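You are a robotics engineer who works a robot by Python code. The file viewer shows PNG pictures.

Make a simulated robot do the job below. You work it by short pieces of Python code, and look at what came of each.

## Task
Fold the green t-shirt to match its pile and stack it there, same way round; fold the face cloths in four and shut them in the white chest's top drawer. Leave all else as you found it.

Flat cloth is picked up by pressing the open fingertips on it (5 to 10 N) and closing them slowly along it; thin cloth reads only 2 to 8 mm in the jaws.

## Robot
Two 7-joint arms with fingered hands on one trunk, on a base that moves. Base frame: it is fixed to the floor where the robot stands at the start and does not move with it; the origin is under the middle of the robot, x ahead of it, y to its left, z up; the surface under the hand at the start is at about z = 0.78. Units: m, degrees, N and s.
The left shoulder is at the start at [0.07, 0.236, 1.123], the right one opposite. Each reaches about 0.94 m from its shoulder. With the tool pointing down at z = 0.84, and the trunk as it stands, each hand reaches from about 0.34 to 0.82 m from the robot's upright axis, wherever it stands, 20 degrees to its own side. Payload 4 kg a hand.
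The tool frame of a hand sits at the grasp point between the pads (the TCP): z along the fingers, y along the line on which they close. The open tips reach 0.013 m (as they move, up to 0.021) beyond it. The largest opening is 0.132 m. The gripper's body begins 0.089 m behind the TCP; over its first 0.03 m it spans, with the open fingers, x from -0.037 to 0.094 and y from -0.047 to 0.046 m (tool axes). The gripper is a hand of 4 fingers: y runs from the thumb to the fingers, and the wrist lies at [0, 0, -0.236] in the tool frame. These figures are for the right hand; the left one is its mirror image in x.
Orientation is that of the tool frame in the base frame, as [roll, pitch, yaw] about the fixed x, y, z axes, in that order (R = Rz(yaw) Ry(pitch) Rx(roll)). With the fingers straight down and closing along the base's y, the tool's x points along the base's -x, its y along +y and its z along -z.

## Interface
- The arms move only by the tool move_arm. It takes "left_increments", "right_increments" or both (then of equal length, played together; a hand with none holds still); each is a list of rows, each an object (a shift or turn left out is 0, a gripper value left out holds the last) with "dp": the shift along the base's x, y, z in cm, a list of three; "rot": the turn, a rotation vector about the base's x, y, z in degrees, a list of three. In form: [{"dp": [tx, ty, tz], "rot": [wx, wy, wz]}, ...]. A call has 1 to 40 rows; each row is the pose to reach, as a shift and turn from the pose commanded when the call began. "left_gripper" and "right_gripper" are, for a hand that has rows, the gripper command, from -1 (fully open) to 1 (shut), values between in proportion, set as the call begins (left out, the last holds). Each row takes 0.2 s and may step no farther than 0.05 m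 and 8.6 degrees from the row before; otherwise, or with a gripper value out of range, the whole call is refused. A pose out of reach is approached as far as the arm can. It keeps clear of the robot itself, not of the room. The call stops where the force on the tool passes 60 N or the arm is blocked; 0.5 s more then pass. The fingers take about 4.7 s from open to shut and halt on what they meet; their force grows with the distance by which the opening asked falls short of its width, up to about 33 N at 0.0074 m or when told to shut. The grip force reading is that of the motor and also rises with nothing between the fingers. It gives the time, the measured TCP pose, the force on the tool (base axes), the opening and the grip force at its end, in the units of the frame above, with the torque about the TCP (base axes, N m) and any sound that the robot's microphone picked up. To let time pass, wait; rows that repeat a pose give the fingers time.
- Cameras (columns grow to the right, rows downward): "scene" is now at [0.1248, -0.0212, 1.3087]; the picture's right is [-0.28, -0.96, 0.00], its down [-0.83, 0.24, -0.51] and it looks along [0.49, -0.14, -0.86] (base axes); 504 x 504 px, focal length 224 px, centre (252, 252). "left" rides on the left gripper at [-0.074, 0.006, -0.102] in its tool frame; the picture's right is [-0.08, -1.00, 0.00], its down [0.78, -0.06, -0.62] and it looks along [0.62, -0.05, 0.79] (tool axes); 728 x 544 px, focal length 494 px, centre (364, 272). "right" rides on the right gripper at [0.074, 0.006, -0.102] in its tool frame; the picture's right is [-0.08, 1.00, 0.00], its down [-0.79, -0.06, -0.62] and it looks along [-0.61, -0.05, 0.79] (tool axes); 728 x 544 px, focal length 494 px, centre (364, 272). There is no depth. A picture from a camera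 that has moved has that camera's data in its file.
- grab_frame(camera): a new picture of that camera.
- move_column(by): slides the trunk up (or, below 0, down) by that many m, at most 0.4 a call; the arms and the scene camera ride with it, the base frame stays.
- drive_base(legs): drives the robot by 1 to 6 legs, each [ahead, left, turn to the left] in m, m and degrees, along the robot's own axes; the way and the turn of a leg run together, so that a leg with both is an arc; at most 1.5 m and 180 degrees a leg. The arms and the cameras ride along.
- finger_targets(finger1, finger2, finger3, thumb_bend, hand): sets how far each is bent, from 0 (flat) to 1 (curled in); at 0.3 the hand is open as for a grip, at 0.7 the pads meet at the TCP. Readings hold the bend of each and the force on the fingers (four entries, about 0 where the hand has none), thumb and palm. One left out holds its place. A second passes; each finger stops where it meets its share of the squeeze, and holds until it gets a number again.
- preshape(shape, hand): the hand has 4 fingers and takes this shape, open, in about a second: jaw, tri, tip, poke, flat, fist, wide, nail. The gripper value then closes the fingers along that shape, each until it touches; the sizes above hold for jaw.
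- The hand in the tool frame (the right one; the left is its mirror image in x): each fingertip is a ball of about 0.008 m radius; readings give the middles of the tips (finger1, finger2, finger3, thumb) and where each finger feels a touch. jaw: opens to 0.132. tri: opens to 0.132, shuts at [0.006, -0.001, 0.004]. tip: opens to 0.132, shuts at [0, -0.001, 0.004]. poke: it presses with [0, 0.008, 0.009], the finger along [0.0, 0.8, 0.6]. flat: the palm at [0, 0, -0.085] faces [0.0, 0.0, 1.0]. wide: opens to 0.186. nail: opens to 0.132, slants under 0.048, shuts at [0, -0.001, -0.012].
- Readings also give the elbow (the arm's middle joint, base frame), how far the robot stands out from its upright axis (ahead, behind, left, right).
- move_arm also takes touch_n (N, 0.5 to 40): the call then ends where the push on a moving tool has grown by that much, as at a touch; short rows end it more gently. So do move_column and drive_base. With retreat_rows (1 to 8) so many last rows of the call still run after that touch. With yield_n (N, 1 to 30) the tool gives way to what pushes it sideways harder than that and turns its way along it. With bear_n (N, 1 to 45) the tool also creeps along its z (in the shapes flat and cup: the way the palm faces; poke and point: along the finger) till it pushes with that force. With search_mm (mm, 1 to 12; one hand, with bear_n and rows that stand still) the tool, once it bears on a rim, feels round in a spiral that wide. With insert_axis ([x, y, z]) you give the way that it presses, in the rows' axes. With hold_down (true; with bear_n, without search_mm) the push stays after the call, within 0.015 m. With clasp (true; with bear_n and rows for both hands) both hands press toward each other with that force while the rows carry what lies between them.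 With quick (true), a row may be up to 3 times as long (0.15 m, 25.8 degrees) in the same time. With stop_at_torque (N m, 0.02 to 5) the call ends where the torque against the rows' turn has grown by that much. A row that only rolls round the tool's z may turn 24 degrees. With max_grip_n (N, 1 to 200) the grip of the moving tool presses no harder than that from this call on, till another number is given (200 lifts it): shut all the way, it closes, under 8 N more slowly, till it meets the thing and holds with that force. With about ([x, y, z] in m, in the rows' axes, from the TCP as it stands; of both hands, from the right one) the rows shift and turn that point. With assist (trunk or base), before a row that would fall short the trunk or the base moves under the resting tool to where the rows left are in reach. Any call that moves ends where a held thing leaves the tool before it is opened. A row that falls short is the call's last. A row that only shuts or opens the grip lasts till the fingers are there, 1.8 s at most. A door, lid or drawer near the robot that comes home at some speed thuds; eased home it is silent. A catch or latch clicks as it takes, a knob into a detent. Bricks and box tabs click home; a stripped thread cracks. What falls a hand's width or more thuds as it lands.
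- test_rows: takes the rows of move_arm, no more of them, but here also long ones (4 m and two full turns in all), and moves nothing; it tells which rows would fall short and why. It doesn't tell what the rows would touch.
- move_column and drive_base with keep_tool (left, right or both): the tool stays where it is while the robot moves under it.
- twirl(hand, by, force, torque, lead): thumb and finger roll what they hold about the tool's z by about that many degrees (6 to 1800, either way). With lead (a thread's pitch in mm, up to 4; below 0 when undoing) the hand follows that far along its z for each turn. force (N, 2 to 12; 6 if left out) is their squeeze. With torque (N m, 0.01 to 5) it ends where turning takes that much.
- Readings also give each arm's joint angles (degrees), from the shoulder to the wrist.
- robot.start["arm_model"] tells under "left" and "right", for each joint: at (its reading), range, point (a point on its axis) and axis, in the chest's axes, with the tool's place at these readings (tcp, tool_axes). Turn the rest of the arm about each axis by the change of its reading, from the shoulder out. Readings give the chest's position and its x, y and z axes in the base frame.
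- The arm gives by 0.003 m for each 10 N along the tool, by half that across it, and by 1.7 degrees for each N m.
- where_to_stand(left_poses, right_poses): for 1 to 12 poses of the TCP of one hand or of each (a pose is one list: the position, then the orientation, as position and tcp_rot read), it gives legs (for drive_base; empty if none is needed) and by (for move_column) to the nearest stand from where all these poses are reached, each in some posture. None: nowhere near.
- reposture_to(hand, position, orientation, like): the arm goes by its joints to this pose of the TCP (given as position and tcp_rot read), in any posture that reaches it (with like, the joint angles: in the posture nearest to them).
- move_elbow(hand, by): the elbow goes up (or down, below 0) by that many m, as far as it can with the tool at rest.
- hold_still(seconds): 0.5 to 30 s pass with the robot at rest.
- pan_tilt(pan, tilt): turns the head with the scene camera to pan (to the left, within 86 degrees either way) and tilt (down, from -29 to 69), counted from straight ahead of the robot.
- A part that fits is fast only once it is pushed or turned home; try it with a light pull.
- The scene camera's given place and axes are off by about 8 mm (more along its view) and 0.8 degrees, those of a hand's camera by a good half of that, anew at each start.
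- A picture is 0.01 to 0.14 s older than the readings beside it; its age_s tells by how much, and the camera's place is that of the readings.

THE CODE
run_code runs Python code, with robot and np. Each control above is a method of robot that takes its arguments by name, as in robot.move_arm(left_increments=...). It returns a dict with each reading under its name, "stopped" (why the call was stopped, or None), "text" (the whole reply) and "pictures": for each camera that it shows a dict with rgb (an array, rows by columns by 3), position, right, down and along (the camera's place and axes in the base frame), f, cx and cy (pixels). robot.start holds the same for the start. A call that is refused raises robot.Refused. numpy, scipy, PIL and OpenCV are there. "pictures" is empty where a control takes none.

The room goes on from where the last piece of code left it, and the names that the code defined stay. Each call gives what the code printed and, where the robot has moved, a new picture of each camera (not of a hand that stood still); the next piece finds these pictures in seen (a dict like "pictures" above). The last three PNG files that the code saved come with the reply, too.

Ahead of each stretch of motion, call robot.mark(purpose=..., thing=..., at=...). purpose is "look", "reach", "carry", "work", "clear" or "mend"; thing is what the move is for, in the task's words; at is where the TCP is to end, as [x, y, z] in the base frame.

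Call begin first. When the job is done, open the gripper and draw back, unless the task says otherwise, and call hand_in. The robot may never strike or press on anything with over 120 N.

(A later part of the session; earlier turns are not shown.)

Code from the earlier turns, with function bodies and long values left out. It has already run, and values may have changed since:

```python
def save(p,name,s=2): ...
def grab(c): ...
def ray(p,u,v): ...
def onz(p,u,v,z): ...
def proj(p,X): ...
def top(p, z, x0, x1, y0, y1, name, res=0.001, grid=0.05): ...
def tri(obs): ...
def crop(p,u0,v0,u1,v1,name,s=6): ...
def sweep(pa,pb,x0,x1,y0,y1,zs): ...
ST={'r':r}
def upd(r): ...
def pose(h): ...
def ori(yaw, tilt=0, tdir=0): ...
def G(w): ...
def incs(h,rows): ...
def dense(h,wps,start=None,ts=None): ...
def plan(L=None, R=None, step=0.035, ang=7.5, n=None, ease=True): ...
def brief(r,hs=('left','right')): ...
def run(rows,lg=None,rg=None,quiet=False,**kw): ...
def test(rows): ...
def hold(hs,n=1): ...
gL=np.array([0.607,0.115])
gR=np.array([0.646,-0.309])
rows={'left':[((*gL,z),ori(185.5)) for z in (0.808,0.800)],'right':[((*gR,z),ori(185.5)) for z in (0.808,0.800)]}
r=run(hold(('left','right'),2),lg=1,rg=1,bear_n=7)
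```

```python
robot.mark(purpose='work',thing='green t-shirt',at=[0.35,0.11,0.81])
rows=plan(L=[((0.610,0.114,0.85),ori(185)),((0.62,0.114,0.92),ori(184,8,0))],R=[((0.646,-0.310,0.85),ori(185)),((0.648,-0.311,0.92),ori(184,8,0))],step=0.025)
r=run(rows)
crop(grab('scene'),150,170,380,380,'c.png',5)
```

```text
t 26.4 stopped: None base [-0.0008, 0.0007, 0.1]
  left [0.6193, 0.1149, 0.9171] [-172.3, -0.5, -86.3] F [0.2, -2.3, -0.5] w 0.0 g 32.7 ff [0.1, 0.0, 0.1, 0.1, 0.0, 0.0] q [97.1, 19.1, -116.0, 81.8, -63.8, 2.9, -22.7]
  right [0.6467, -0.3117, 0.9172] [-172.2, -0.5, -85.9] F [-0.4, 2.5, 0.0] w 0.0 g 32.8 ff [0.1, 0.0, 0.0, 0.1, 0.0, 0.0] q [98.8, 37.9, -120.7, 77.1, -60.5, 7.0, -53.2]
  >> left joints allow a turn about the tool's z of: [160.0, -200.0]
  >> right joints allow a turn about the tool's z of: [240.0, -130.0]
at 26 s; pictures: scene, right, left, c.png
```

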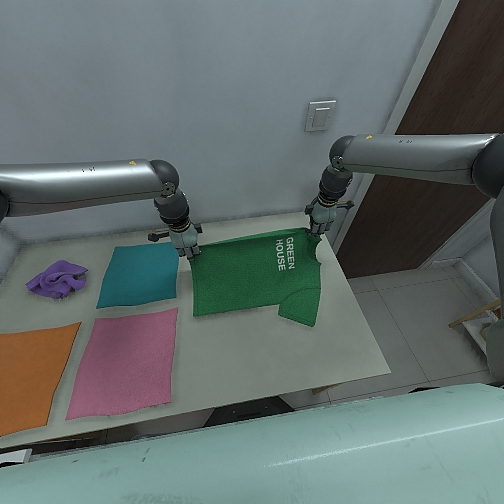

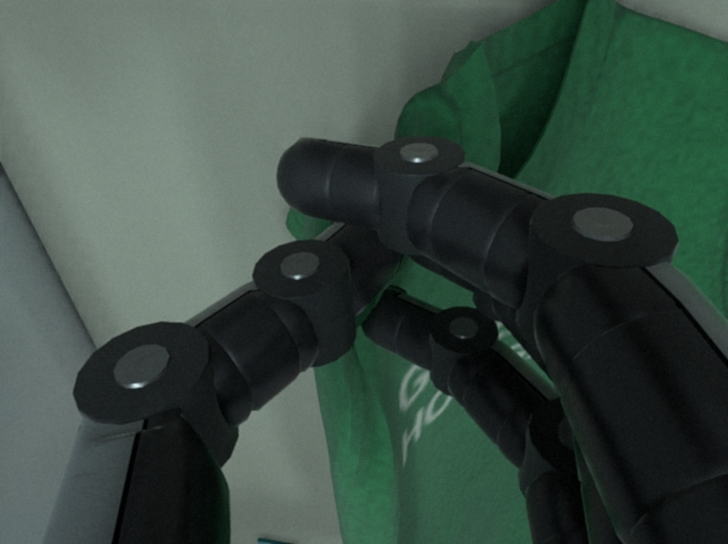

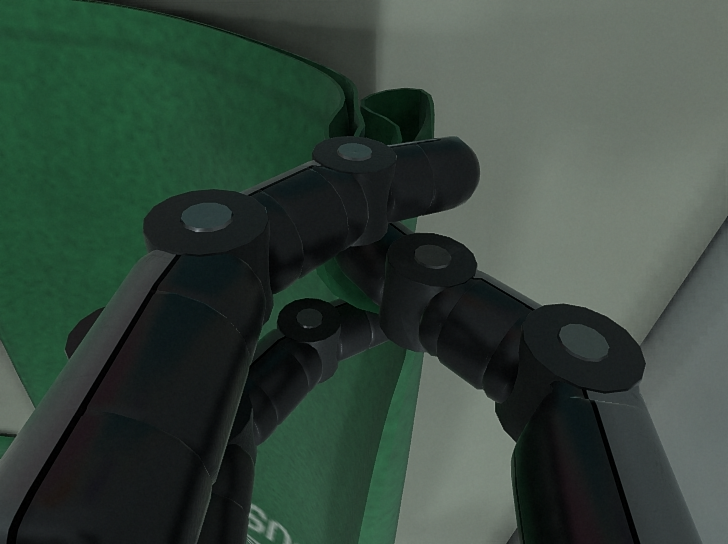

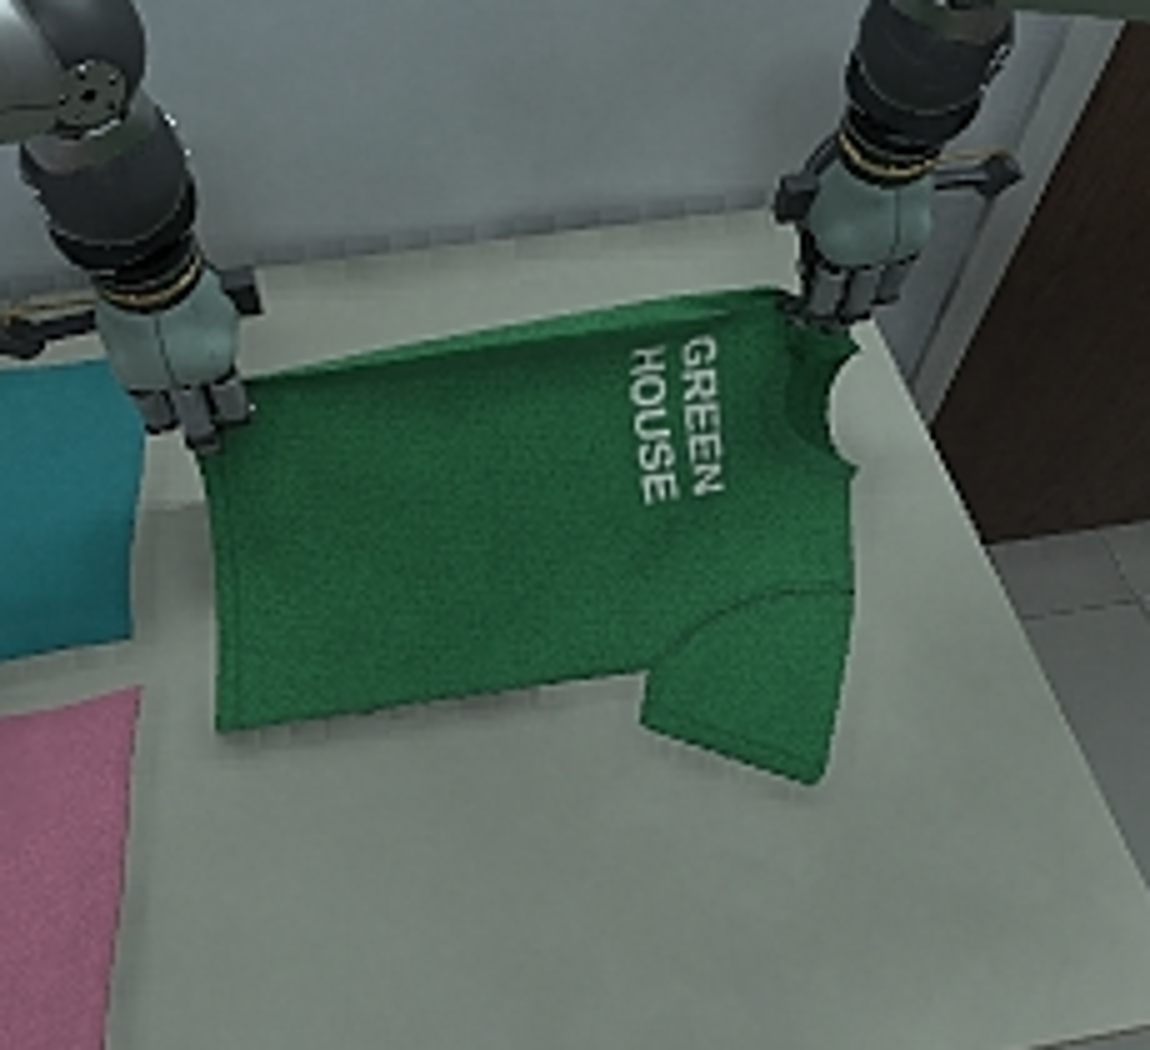

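```python
yL,yR=0.110,-0.315
rows=plan(L=[((0.68,0.112,1.05),ori(182,20,0)),((0.765,yL,1.185),ori(180,32,0))],R=[((0.69,-0.313,1.05),ori(182,20,0)),((0.765,yR,1.185),ori(180,32,0))],step=0.03)
r=run(rows)
crop(grab('scene'),130,80,400,380,'c.png',4)
```

```text
t 32.8 stopped: None base [-0.0008, 0.0007, 0.1]
  left [0.7652, 0.1095, 1.1846] [-147.7, -0.1, -90.0] F [0.2, -1.9, -0.5] w 0.0 g 32.8 ff [0.1, 0.0, 0.1, 0.1, 0.1, 0.0] q [118.3, 15.0, -113.8, 69.7, -65.0, 4.6, -33.3]
  right [0.7652, -0.3152, 1.1853] [-148.0, 0.1, -90.1] F [-0.1, 2.2, -0.1] w 0.0 g 32.8 ff [0.0, 0.1, 0.0, 0.0, 0.0, 0.0] q [118.4, 37.8, -113.4, 72.3, -64.5, 4.6, -53.7]
  >> left joints allow a turn about the tool's z of: [160.0, -220.0]
  >> right joints allow a turn about the tool's z of: [240.0, -130.0]
at 33 s; pictures: scene, right, left, c.png
```

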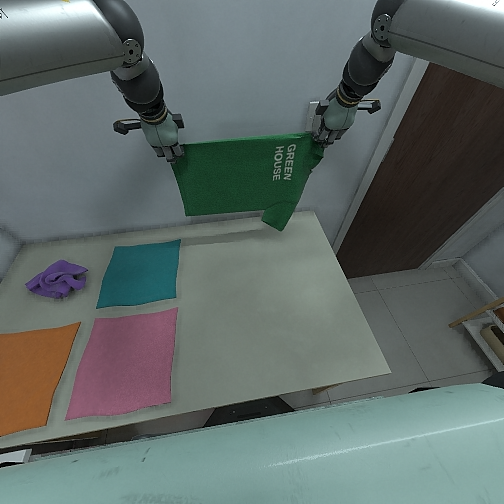

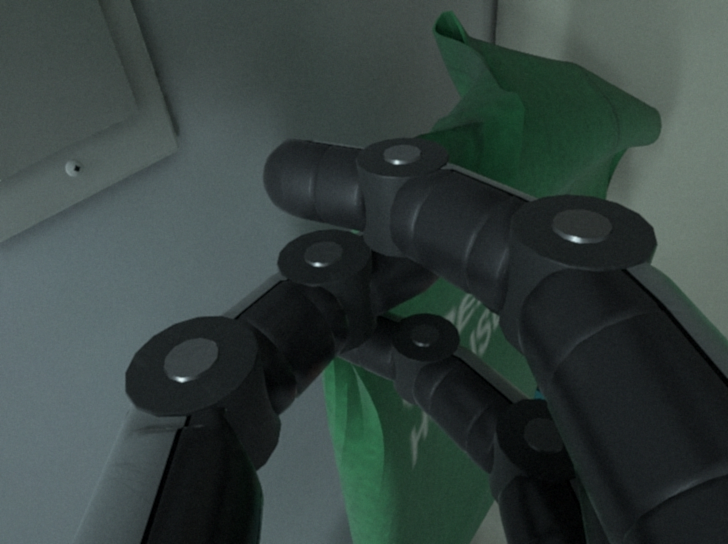

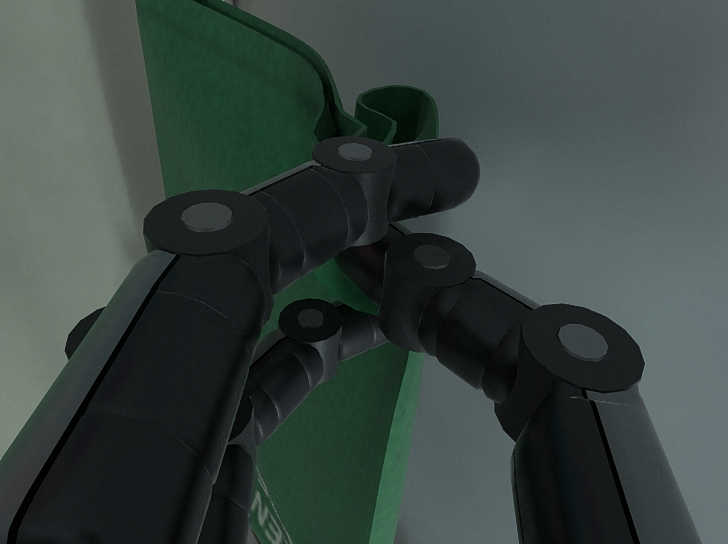

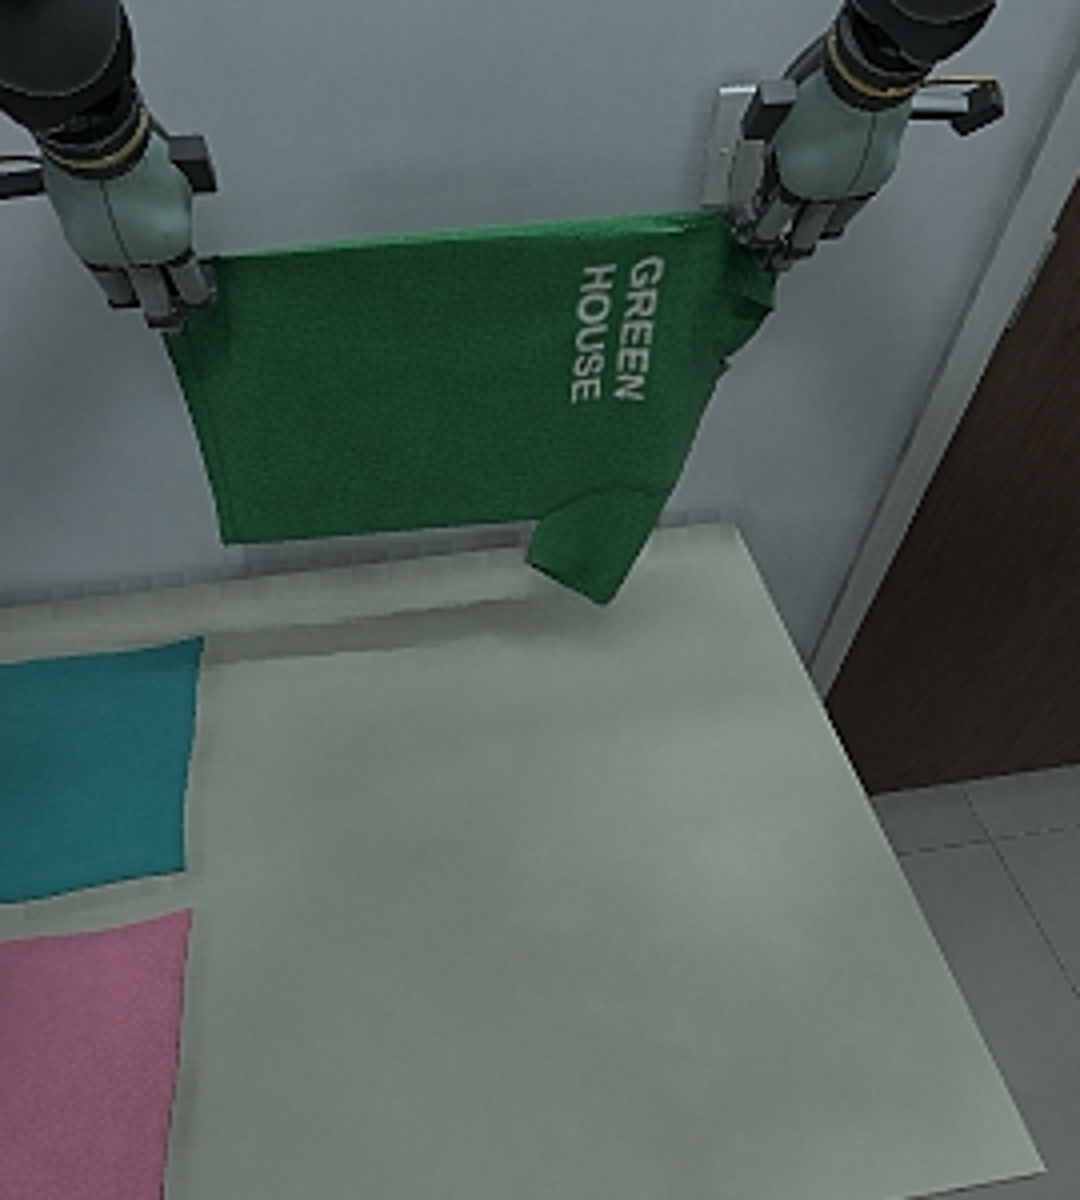

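```python
s=grab('scene')
print('sleeve tip',tri([(s,130+605/4,80+603/4),(seen['right'],660,125)]))
print('on table?',onz(s,130+605/4,80+603/4,0.783),onz(seen['right'],660,125,0.783))
def onx(p,u,v,x):
    d=ray(p,u,v); o=np.array(p['position']); return o+d*(x-o[0])/d[0]
print('hem corner',onx(s,130+222/4,80+544/4,0.76),'armpit',onx(s,130+538/4,80+520/4,0.76),'cuff',onx(s,130+526/4,80+561/4,0.74))
print(ST['r']['right_fingertips'],ST['r']['left_fingertips'])
```

```text
sleeve tip [ 0.72257515 -0.2204082   0.84219315]
on table? [ 0.7830455  -0.23336299  0.783     ] [ 0.71945299 -0.20487484  0.783     ]
hem corner [0.76       0.14051959 0.94079253] armpit [ 0.76       -0.14837428  0.93299402] cuff [ 0.74       -0.13470847  0.90121823]
[[0.0232, -0.015, -0.0034], [0.0, 0.0171, 0.0107], [-0.0234, -0.0105, 0.0], [0.0006, 0.005, -0.0002]] [[-0.0225, -0.0138, -0.0032], [0.0001, 0.0169, 0.0057], [0.0229, -0.0057, 0.001], [0.0002, 0.0005, 0.0016]]
at 34 s; pictures: none, as the robot has not moved
```

```python
def both(pts,yL,yR,yaw=180):
    return dict(L=[((x,yL,z),ori(yaw,t,0)) for x,z,t in pts],R=[((x,yR,z),ori(yaw,t,0)) for x,z,t in pts])
rows=plan(**both([(0.76,1.125,32),(0.70,1.10,32),(0.62,1.05,30)],yL,yR),step=0.02)
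r=run(rows)
crop(grab('scene'),130,120,400,380,'c.png',4)
```

```text
t 37.1 stopped: None base [-0.0008, 0.0007, 0.1]
  left [0.6196, 0.1106, 1.0502] [-149.9, 0.2, -89.8] F [0.3, -1.8, -0.3] w 0.0 g 33.3 ff [0.0, 0.0, 0.0, 0.0, 0.1, 0.0] q [112.3, 26.4, -114.2, 107.7, -65.6, -15.0, -10.3]
  right [0.62, -0.3142, 1.0498] [-149.6, 0.1, -89.8] F [0.5, 2.0, 0.1] w 0.0 g 33.5 ff [0.0, 0.1, 0.1, 0.1, 0.0, 0.0] q [114.0, 58.1, -117.0, 111.1, -60.0, -14.4, -40.3]
  >> left joints allow a turn about the tool's z of: [170.0, -190.0]
  >> right joints allow a turn about the tool's z of: [210.0, -140.0]
at 37 s; pictures: scene, right, left, c.png
```

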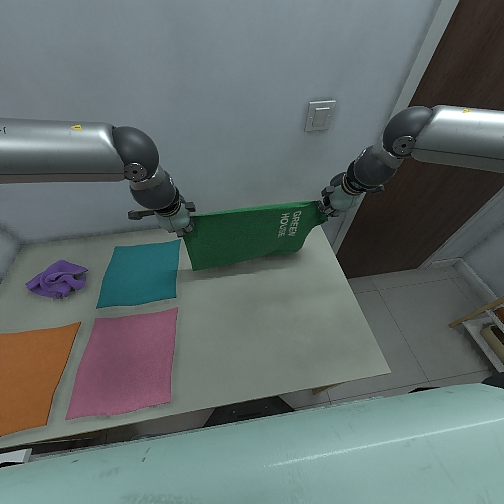

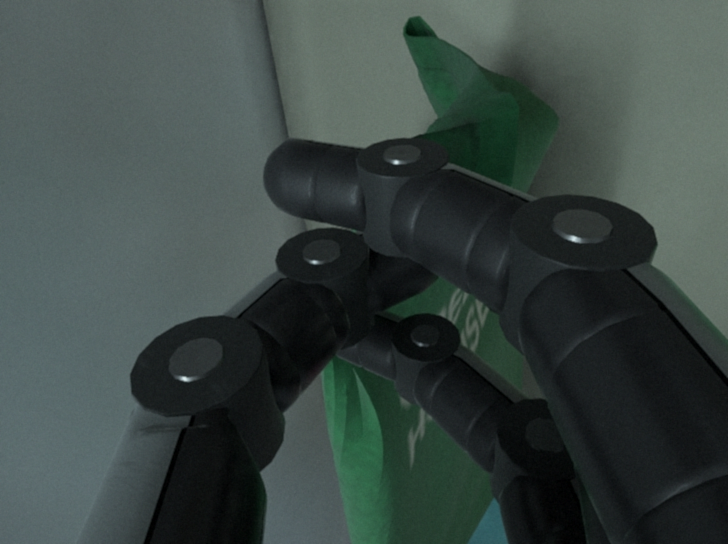

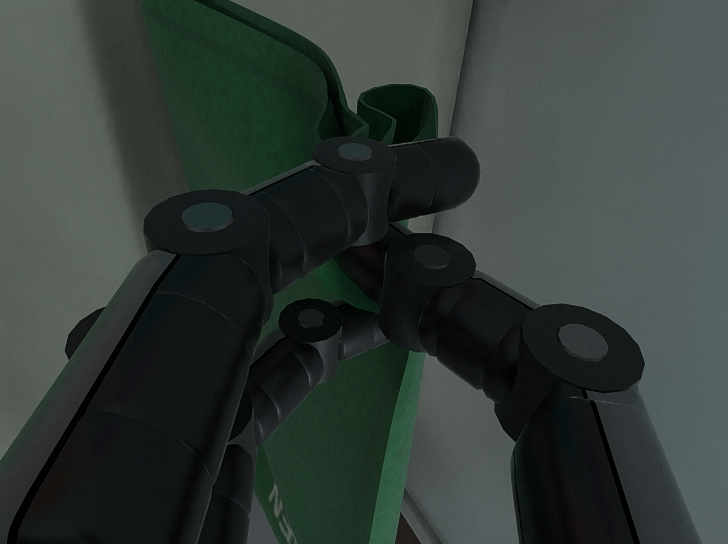

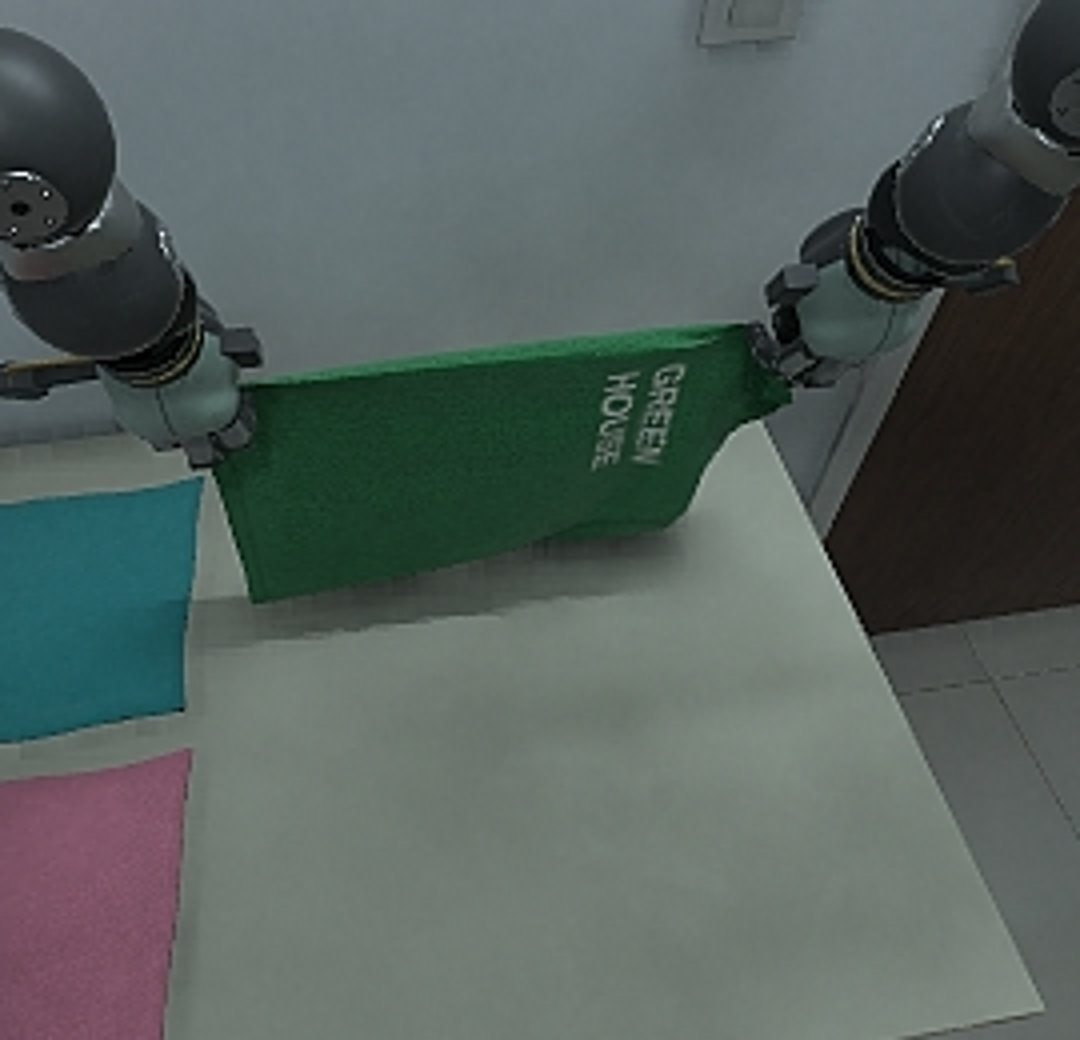

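```python
rows=plan(**both([(0.54,0.99,30),(0.43,0.89,30),(0.365,0.83,30),(0.34,0.806,30)],yL,yR),step=0.022)
t=test(rows)
if 'every row' in t['text']:
    r=run(rows)
    s=grab('scene'); top(s,0.785,0.2,0.9,-0.45,0.25,'t0.png',res=0.0007)
```

```text
every row is in reach
left fingertips at the last pose, as now bent (base frame): [[0.35, 0.133, 0.815], [0.328, 0.11, 0.792], [0.345, 0.087, 0.808], [0.34, 0.11, 0.805]]
right fingertips at the last pose, as now bent (base frame): [[0.351, -0.339, 0.816], [0.331, -0.316, 0.788], [0.349, -0.293, 0.811], [0.336, -0.316, 0.803]]
t 42.9 stopped: None base [-0.0008, 0.0007, 0.1]
  left [0.3404, 0.1097, 0.8065] [-150.2, 0.1, -90.0] F [0.7, -1.9, 0.1] w 0.0 g 33.1 ff [0.0, 0.1, 0.1, 0.1, 0.0, 0.0] q [83.2, -2.3, -141.5, 128.1, -77.8, -58.0, 51.7]
  right [0.3397, -0.3157, 0.8068] [-150.4, -0.1, -90.4] F [0.6, 2.2, 0.3] w 0.0 g 32.8 ff [0.0, 0.0, 0.0, 0.1, 0.0, 0.0] q [58.4, 80.4, -124.9, 133.7, 9.5, -52.2, -91.8]
  >> left joints allow a turn about the tool's z of: [220.0, -120.0]
  >> right joints allow a turn about the tool's z of: [260.0, -80.0]
at 43 s; pictures: scene, right, left, t0.png
```

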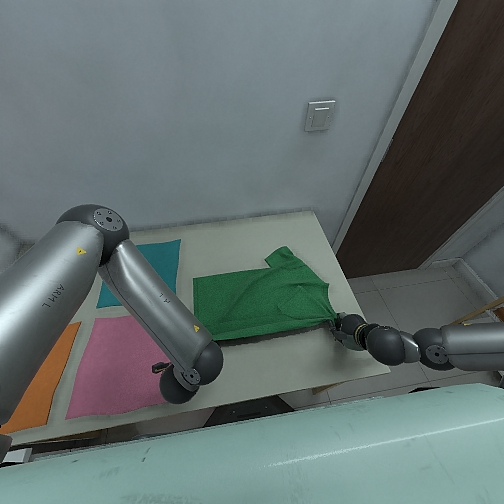

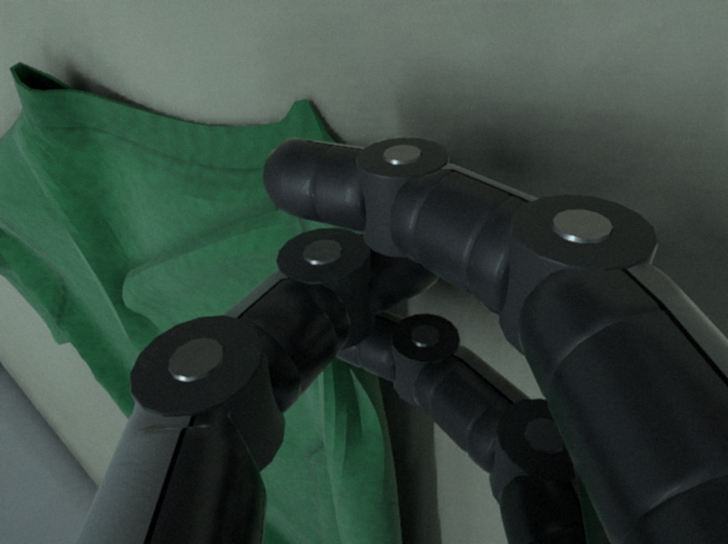

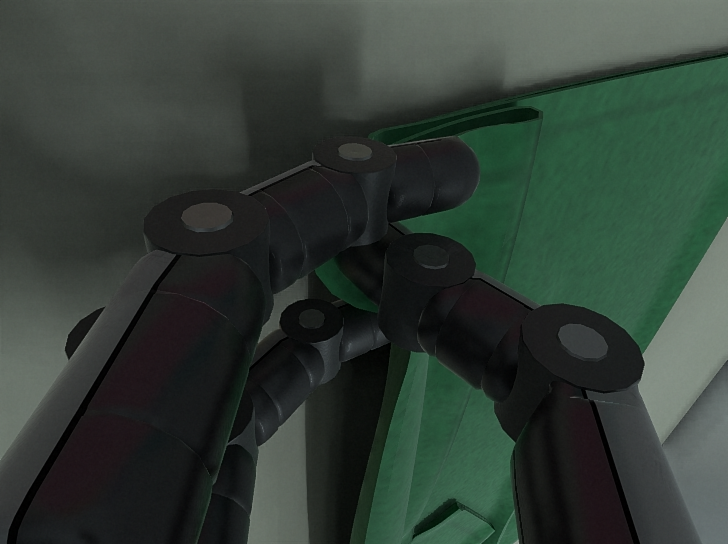

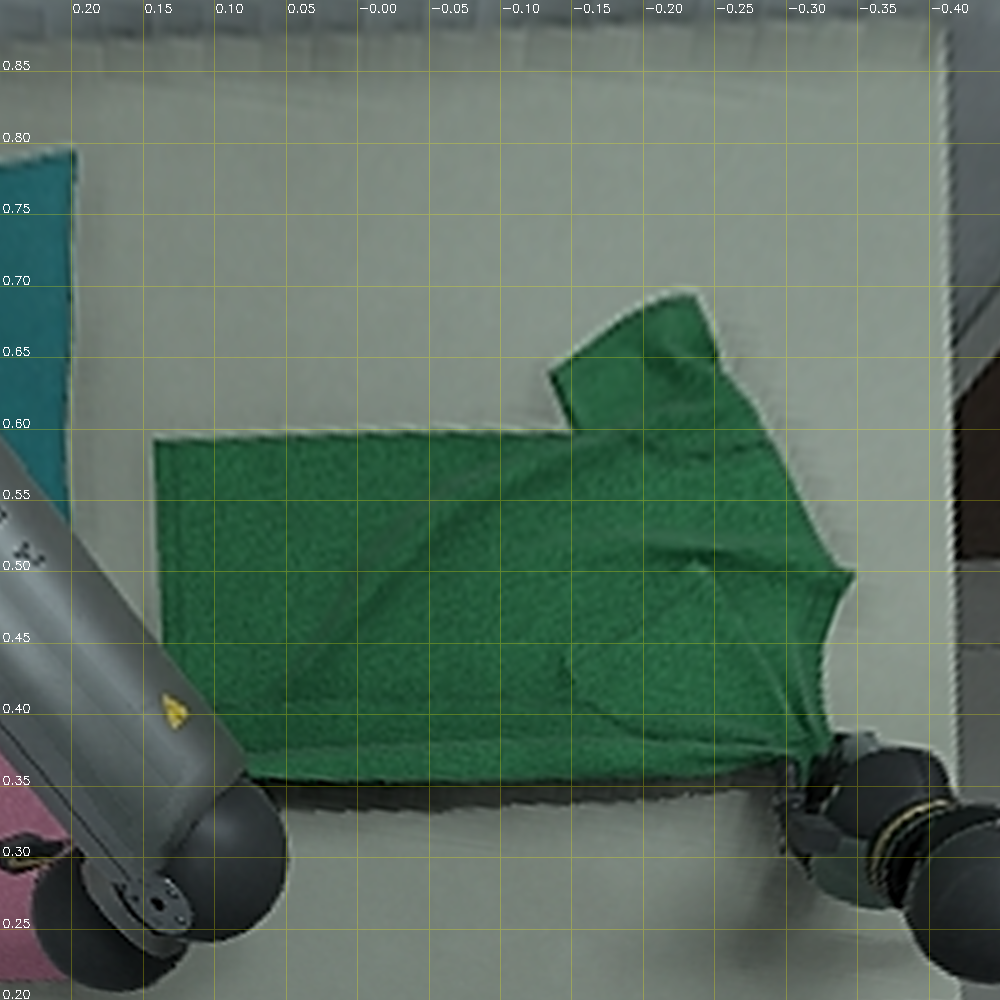

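```python
robot.mark(purpose='clear',thing='green t-shirt',at=[0.40,0.13,0.90])
rows={'left':[((0.340,yL,0.808),ori(180,30,0))],'right':[((0.340,yR,0.808),ori(180,30,0))]}
r=run(rows,lg=G(0.04),rg=G(0.04))
rows=plan(L=[((0.335,yL,0.84),ori(180,27,0)),((0.42,0.135,0.91),ori(180,10,0))],R=[((0.335,yR,0.84),ori(180,27,0)),((0.44,-0.31,0.91),ori(180,10,0))],step=0.03)
r=run(rows)
s=grab('scene'); top(s,0.785,0.2,0.9,-0.45,0.25,'t0.png',res=0.0007)
```

```text
t 44.2 stopped: None base [-0.0008, 0.0007, 0.1]
  left [0.3396, 0.1102, 0.8077] [-149.9, -0.4, -89.9] F [0.2, 0.5, 0.1] w 0.0413 g 0.1 ff [0.0, 0.0, 0.0, 0.0, 0.0, 0.1] q [83.0, -2.4, -141.8, 128.4, -78.3, -58.8, 52.8]
  right [0.3402, -0.3146, 0.8074] [-149.9, -0.1, -89.9] F [0.2, -0.1, 0.6] w 0.0413 g 0.1 ff [0.1, 0.0, 0.1, 0.1, 0.0, 0.0] q [58.0, 80.4, -125.1, 133.7, 11.1, -51.8, -93.5]
  >> left joints allow a turn about the tool's z of: [220.0, -120.0]
  >> right joints allow a turn about the tool's z of: [260.0, -80.0]
t 46.5 stopped: None base [-0.0008, 0.0007, 0.1]
  left [0.4194, 0.1347, 0.9105] [-170.2, 0.1, -90.2] F [0.1, 0.1, 0.0] w 0.0413 g 0.1 ff [0.1, 0.1, 0.1, 0.1, 0.0, 0.0] q [102.5, 29.4, -122.3, 127.3, -63.2, -16.4, 3.1]
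  right [0.4401, -0.3102, 0.9097] [-169.6, 0.3, -90.2] F [0.1, 0.0, -0.1] w 0.0409 g 0.1 ff [0.0, 0.1, 0.0, 0.0, 0.0, 0.1] q [86.8, 66.8, -103.1, 124.6, -71.3, -18.7, -34.4]
  >> left joints allow a turn about the tool's z of: [180.0, -170.0]
  >> right joints allow a turn about the tool's z of: [200.0, -140.0]
at 46 s; pictures: scene, right, left, t0.png
```

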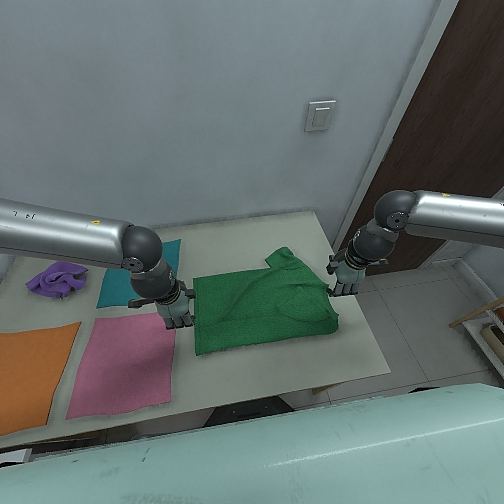

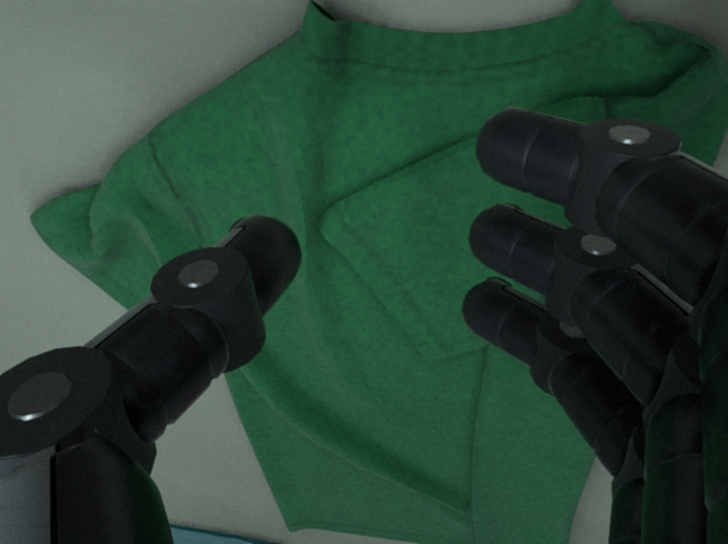

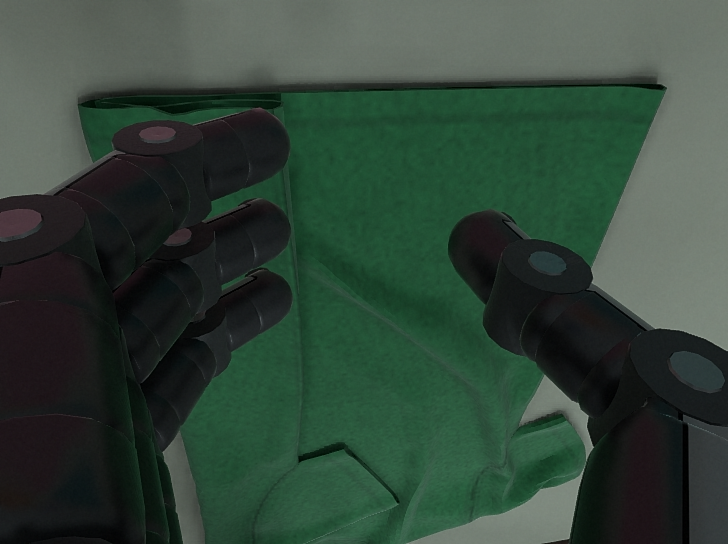

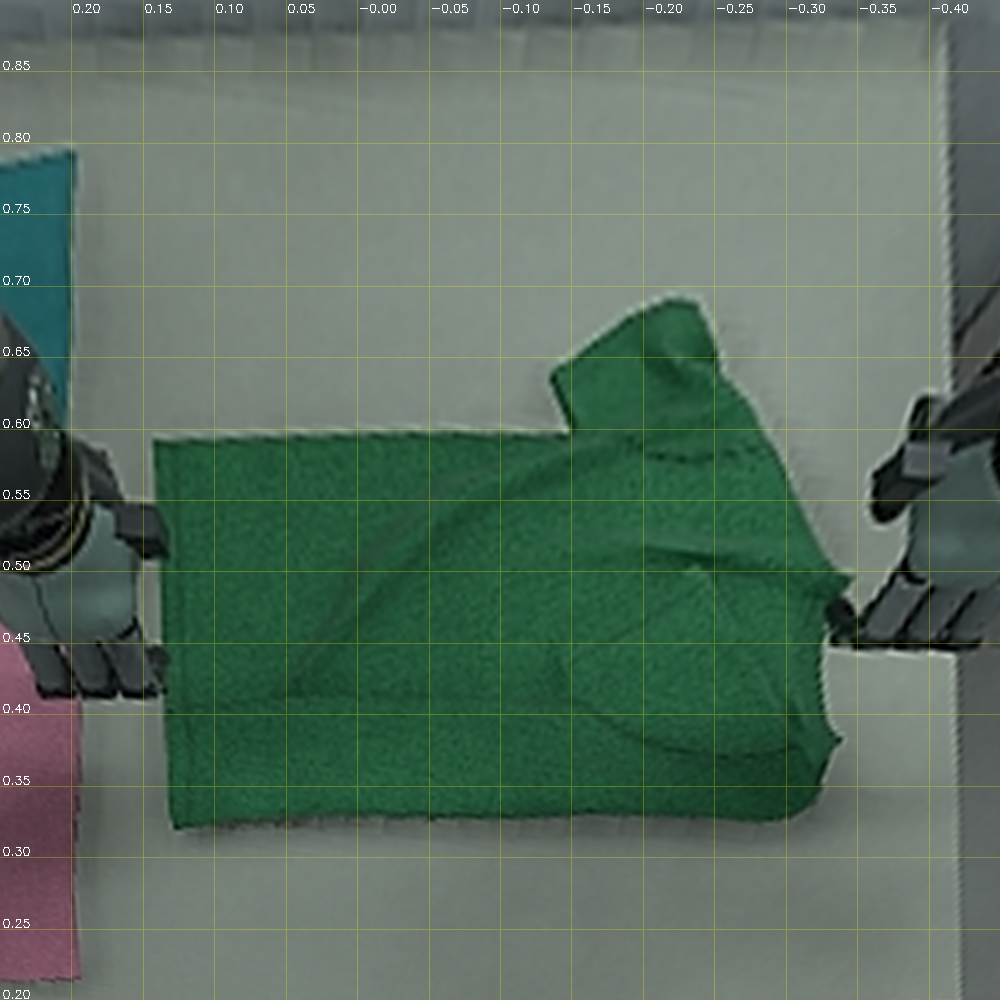

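```python
sl,sr=seen['left'],seen['right']
top(sl,0.787,0.28,0.75,-0.25,0.22,'t0.png',res=0.0005)
top(sr,0.783,0.28,0.75,-0.40,0.07,'t1.png',res=0.0005)
print('hem far',onz(sl,666,88,0.787),'hem near',onz(sl,79,100,0.79),'cuff tip',onz(sr,31,216,0.783))
print(tri([(sl,666,88),(sr,291,531)]))
```

```text
hem far [0.59536813 0.13899549 0.787     ] hem near [0.32102417 0.13035414 0.79      ] cuff tip [ 0.68431467 -0.23622289  0.783     ]
[0.58021902 0.14285043 0.79680468]
at 46 s; pictures: t0.png, t1.png
```

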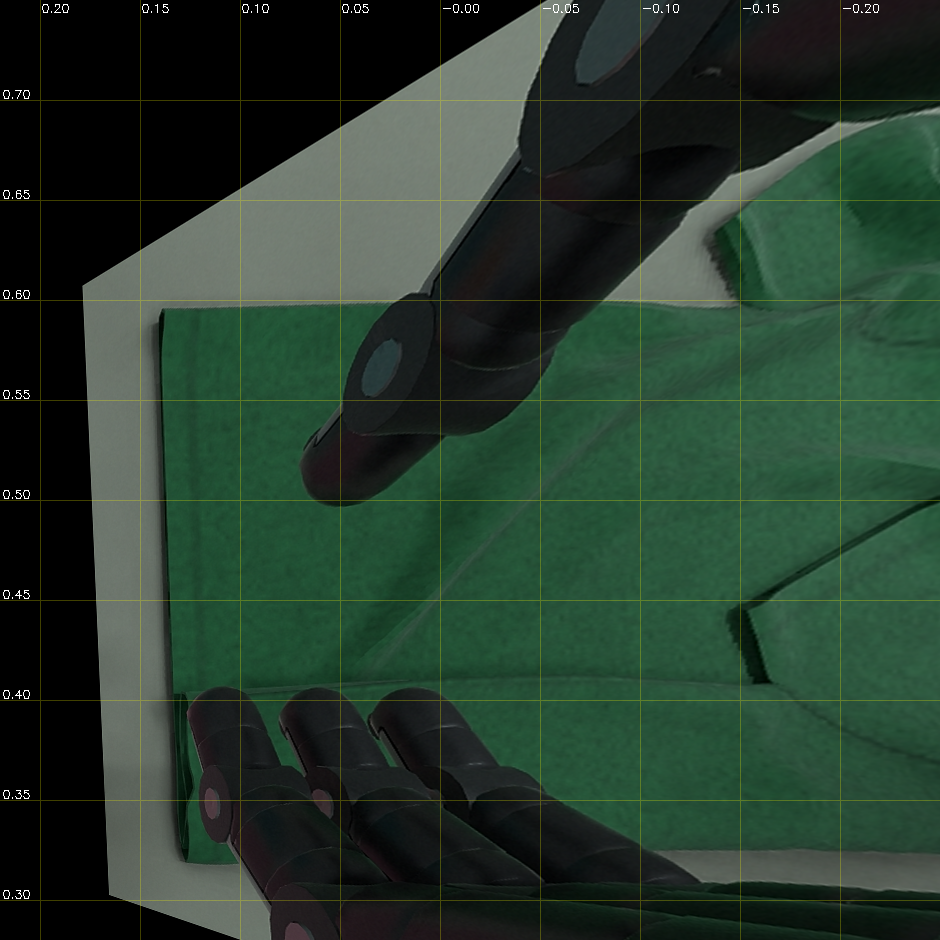

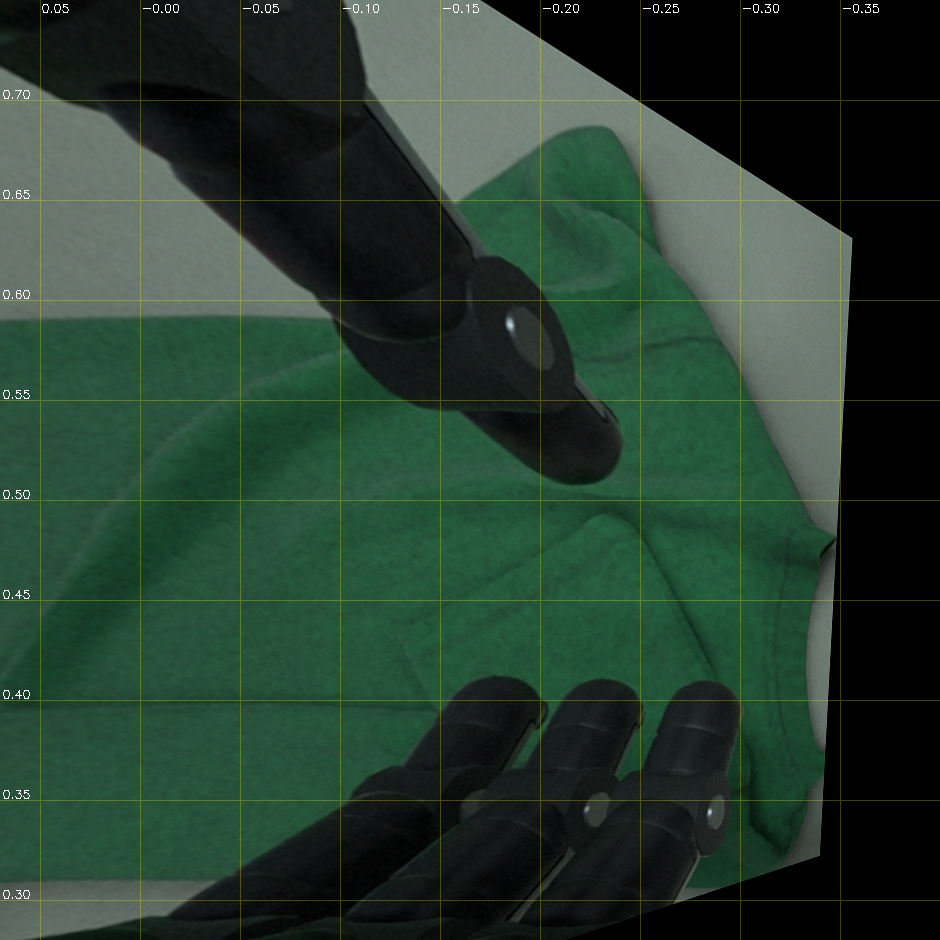

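```python
robot.mark(purpose='reach',thing='green t-shirt',at=[0.567,0.112,0.797])
gL=np.array([0.567,0.112]); gR=np.array([0.652,-0.214])
rows=plan(L=[((0.55,0.115,0.85),ori(180)),((*gL,0.815),ori(180)),((*gL,0.802),ori(180))],R=[((0.63,-0.222,0.86),ori(184)),((*gR,0.82),ori(186)),((*gR,0.800),ori(186))],step=0.03)
r=run(rows,lg=G(0.032),rg=G(0.032))
```

```text
t 50.0 stopped: None base [-0.0008, 0.0007, 0.1]
  left [0.5677, 0.1128, 0.801] [-179.9, 0.0, -89.8] F [0.1, 0.3, -0.1] w 0.0314 g 0.0 ff [0.0, 0.0, 0.0, 0.0, 0.0, 0.0] q [88.6, 14.0, -125.6, 76.5, -54.5, 6.2, -24.8]
  right [0.6524, -0.2142, 0.8] [179.8, -0.3, -84.0] F [0.2, 0.0, 0.2] w 0.031 g 0.0 ff [0.0, 0.0, 0.0, 0.0, 0.0, 0.0] q [79.8, 16.3, -112.3, 46.9, -64.7, 9.0, -61.3]
  >> left joints allow a turn about the tool's z of: [160.0, -220.0]
  >> right joints allow a turn about the tool's z of: [360.0, -130.0]
at 50 s; pictures: scene, right, left
```

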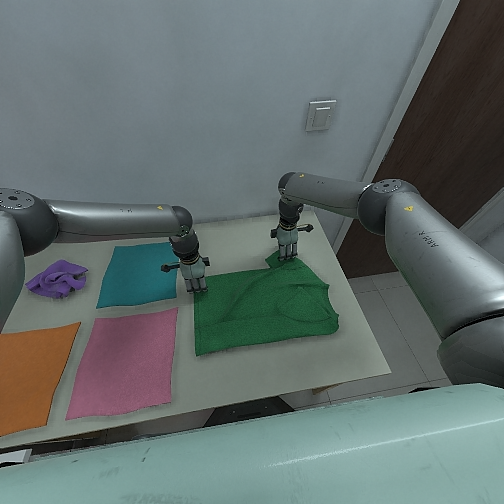

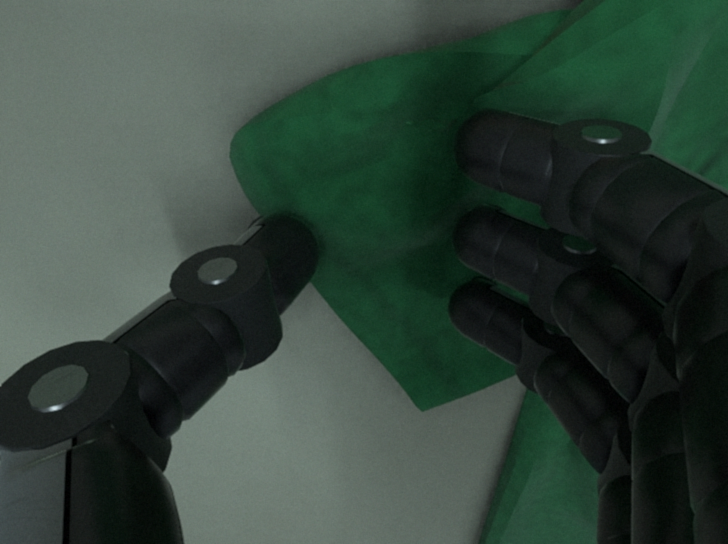

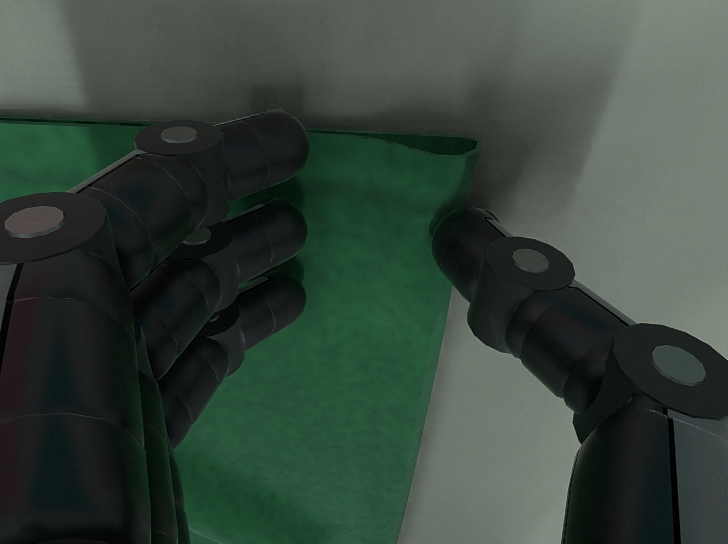

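```python
HB=('left','right')
r=run(hold(HB,4),bear_n=7)
r=run(hold(HB,1),lg=1,rg=1,bear_n=7)
s=grab('scene'); top(s,0.785,0.2,0.9,-0.45,0.25,'t0.png',res=0.0007)
```

```text
t 54.4 stopped: None base [-0.0008, 0.0007, 0.1]
  left [0.5671, 0.1128, 0.7989] [180.0, 0.0, -89.8] F [0.2, 1.3, 6.8] w 0.0317 g 0.2 ff [0.1, 0.1, 0.1, 0.0, 0.0, 0.1] q [88.2, 13.8, -125.6, 75.7, -54.3, 6.5, -25.2]
  right [0.6518, -0.2141, 0.7943] [179.8, -0.4, -84.0] F [0.3, -0.8, 5.4] w 0.031 g 0.0 ff [0.0, 0.1, 0.0, 0.0, 0.0, 0.0] q [79.0, 15.4, -112.8, 45.2, -64.2, 9.5, -61.8]
  >> left joints allow a turn about the tool's z of: [160.0, -220.0]
  >> right joints allow a turn about the tool's z of: [360.0, -130.0]
t 57.3 stopped: None base [-0.0006, 0.0007, 0.1]
  left [0.5696, 0.1121, 0.7999] [-179.8, -0.1, -89.8] F [2.5, -0.6, 6.5] w 0.0 g 33.2 ff [0.1, 0.0, 0.0, 0.1, 0.0, 0.1] q [88.3, 13.8, -125.5, 75.7, -54.3, 6.4, -25.2]
  right [0.6535, -0.2135, 0.7949] [179.9, -0.2, -84.0] F [2.2, 0.3, 5.1] w 0.0 g 33.3 ff [0.1, 0.0, 0.1, 0.0, 0.1, 0.1] q [79.2, 15.5, -112.6, 45.4, -64.2, 9.4, -61.8]
  >> left joints allow a turn about the tool's z of: [160.0, -220.0]
  >> right joints allow a turn about the tool's z of: [360.0, -130.0]
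at 57 s; pictures: scene, right, left, t0.png
```

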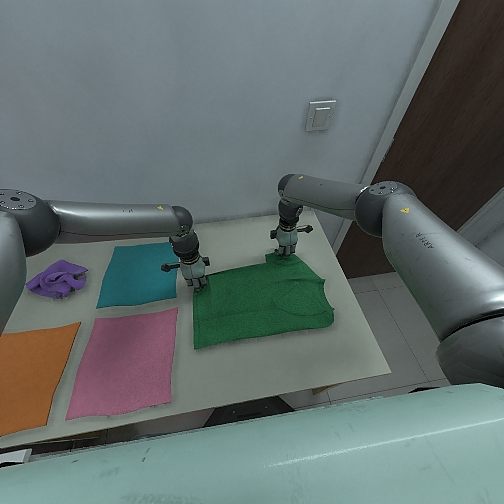

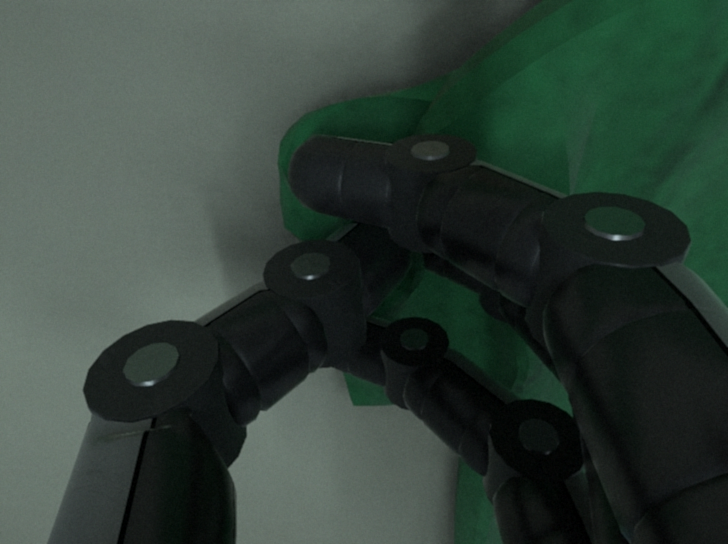

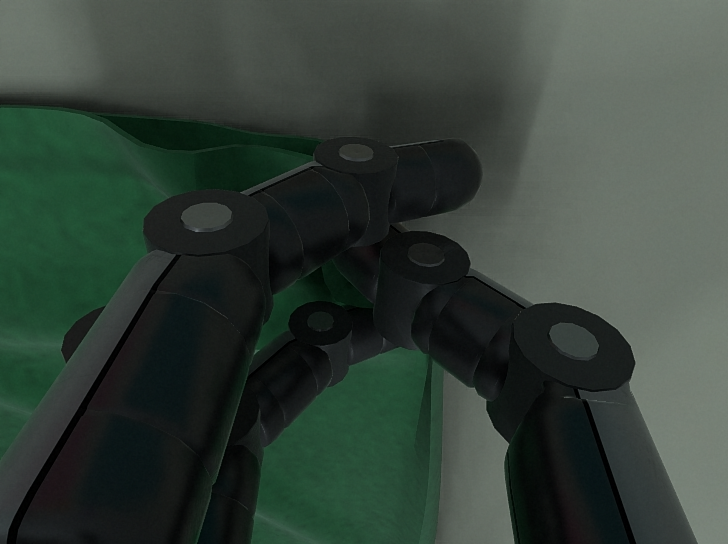

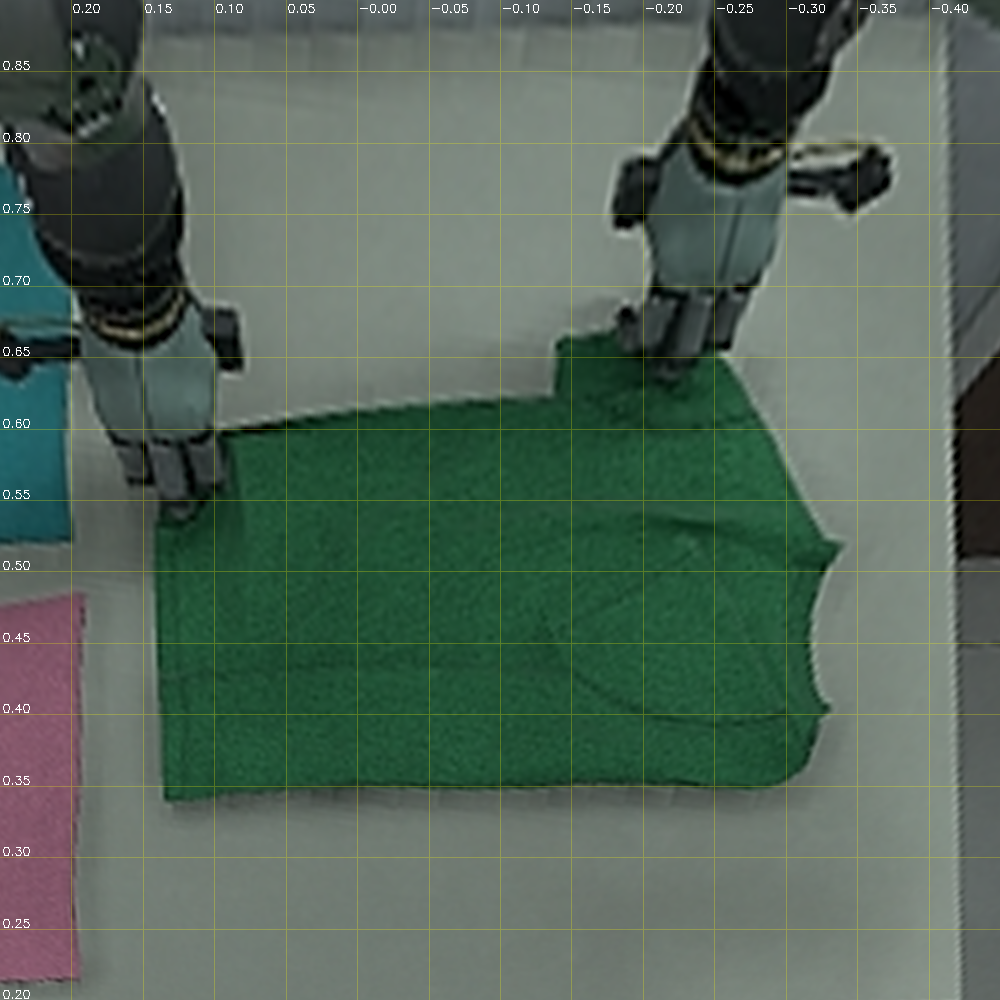

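```python
robot.mark(purpose='work',thing='green t-shirt',at=[0.41,-0.214,0.812])
rows=plan(L=[((0.566,0.112,0.818),ori(180,4,0)),((0.535,0.112,0.836),ori(180,15,0)),((0.505,0.112,0.832),ori(180,28,0))],
          R=[((0.64,-0.214,0.84),ori(185,4,0)),((0.55,-0.214,0.895),ori(182,15,0)),((0.455,-0.214,0.865),ori(180,28,0))],step=0.02)
r=run(rows)
s=grab('scene'); top(s,0.788,0.2,0.9,-0.45,0.25,'t0.png',res=0.0007)
```

```text
t 61.6 stopped: None base [-0.0008, 0.0007, 0.1]
  left [0.503, 0.1126, 0.8286] [-152.2, 0.0, -89.8] F [0.4, -0.2, -0.1] w 0.0 g 33.0 ff [0.0, 0.1, 0.0, 0.0, 0.1, 0.0] q [88.2, 23.6, -125.8, 112.6, -53.1, -42.6, -6.4]
  right [0.4542, -0.2146, 0.8628] [-152.2, -0.2, -89.7] F [0.5, 0.4, 0.2] w 0.0 g 32.7 ff [0.0, 0.0, 0.0, 0.1, 0.1, 0.0] q [78.8, 52.5, -111.5, 128.5, -57.2, -50.2, -25.1]
  >> left joints allow a turn about the tool's z of: [180.0, -360.0]
  >> right joints allow a turn about the tool's z of: [200.0, -160.0]
at 62 s; pictures: scene, right, left, t0.png
```

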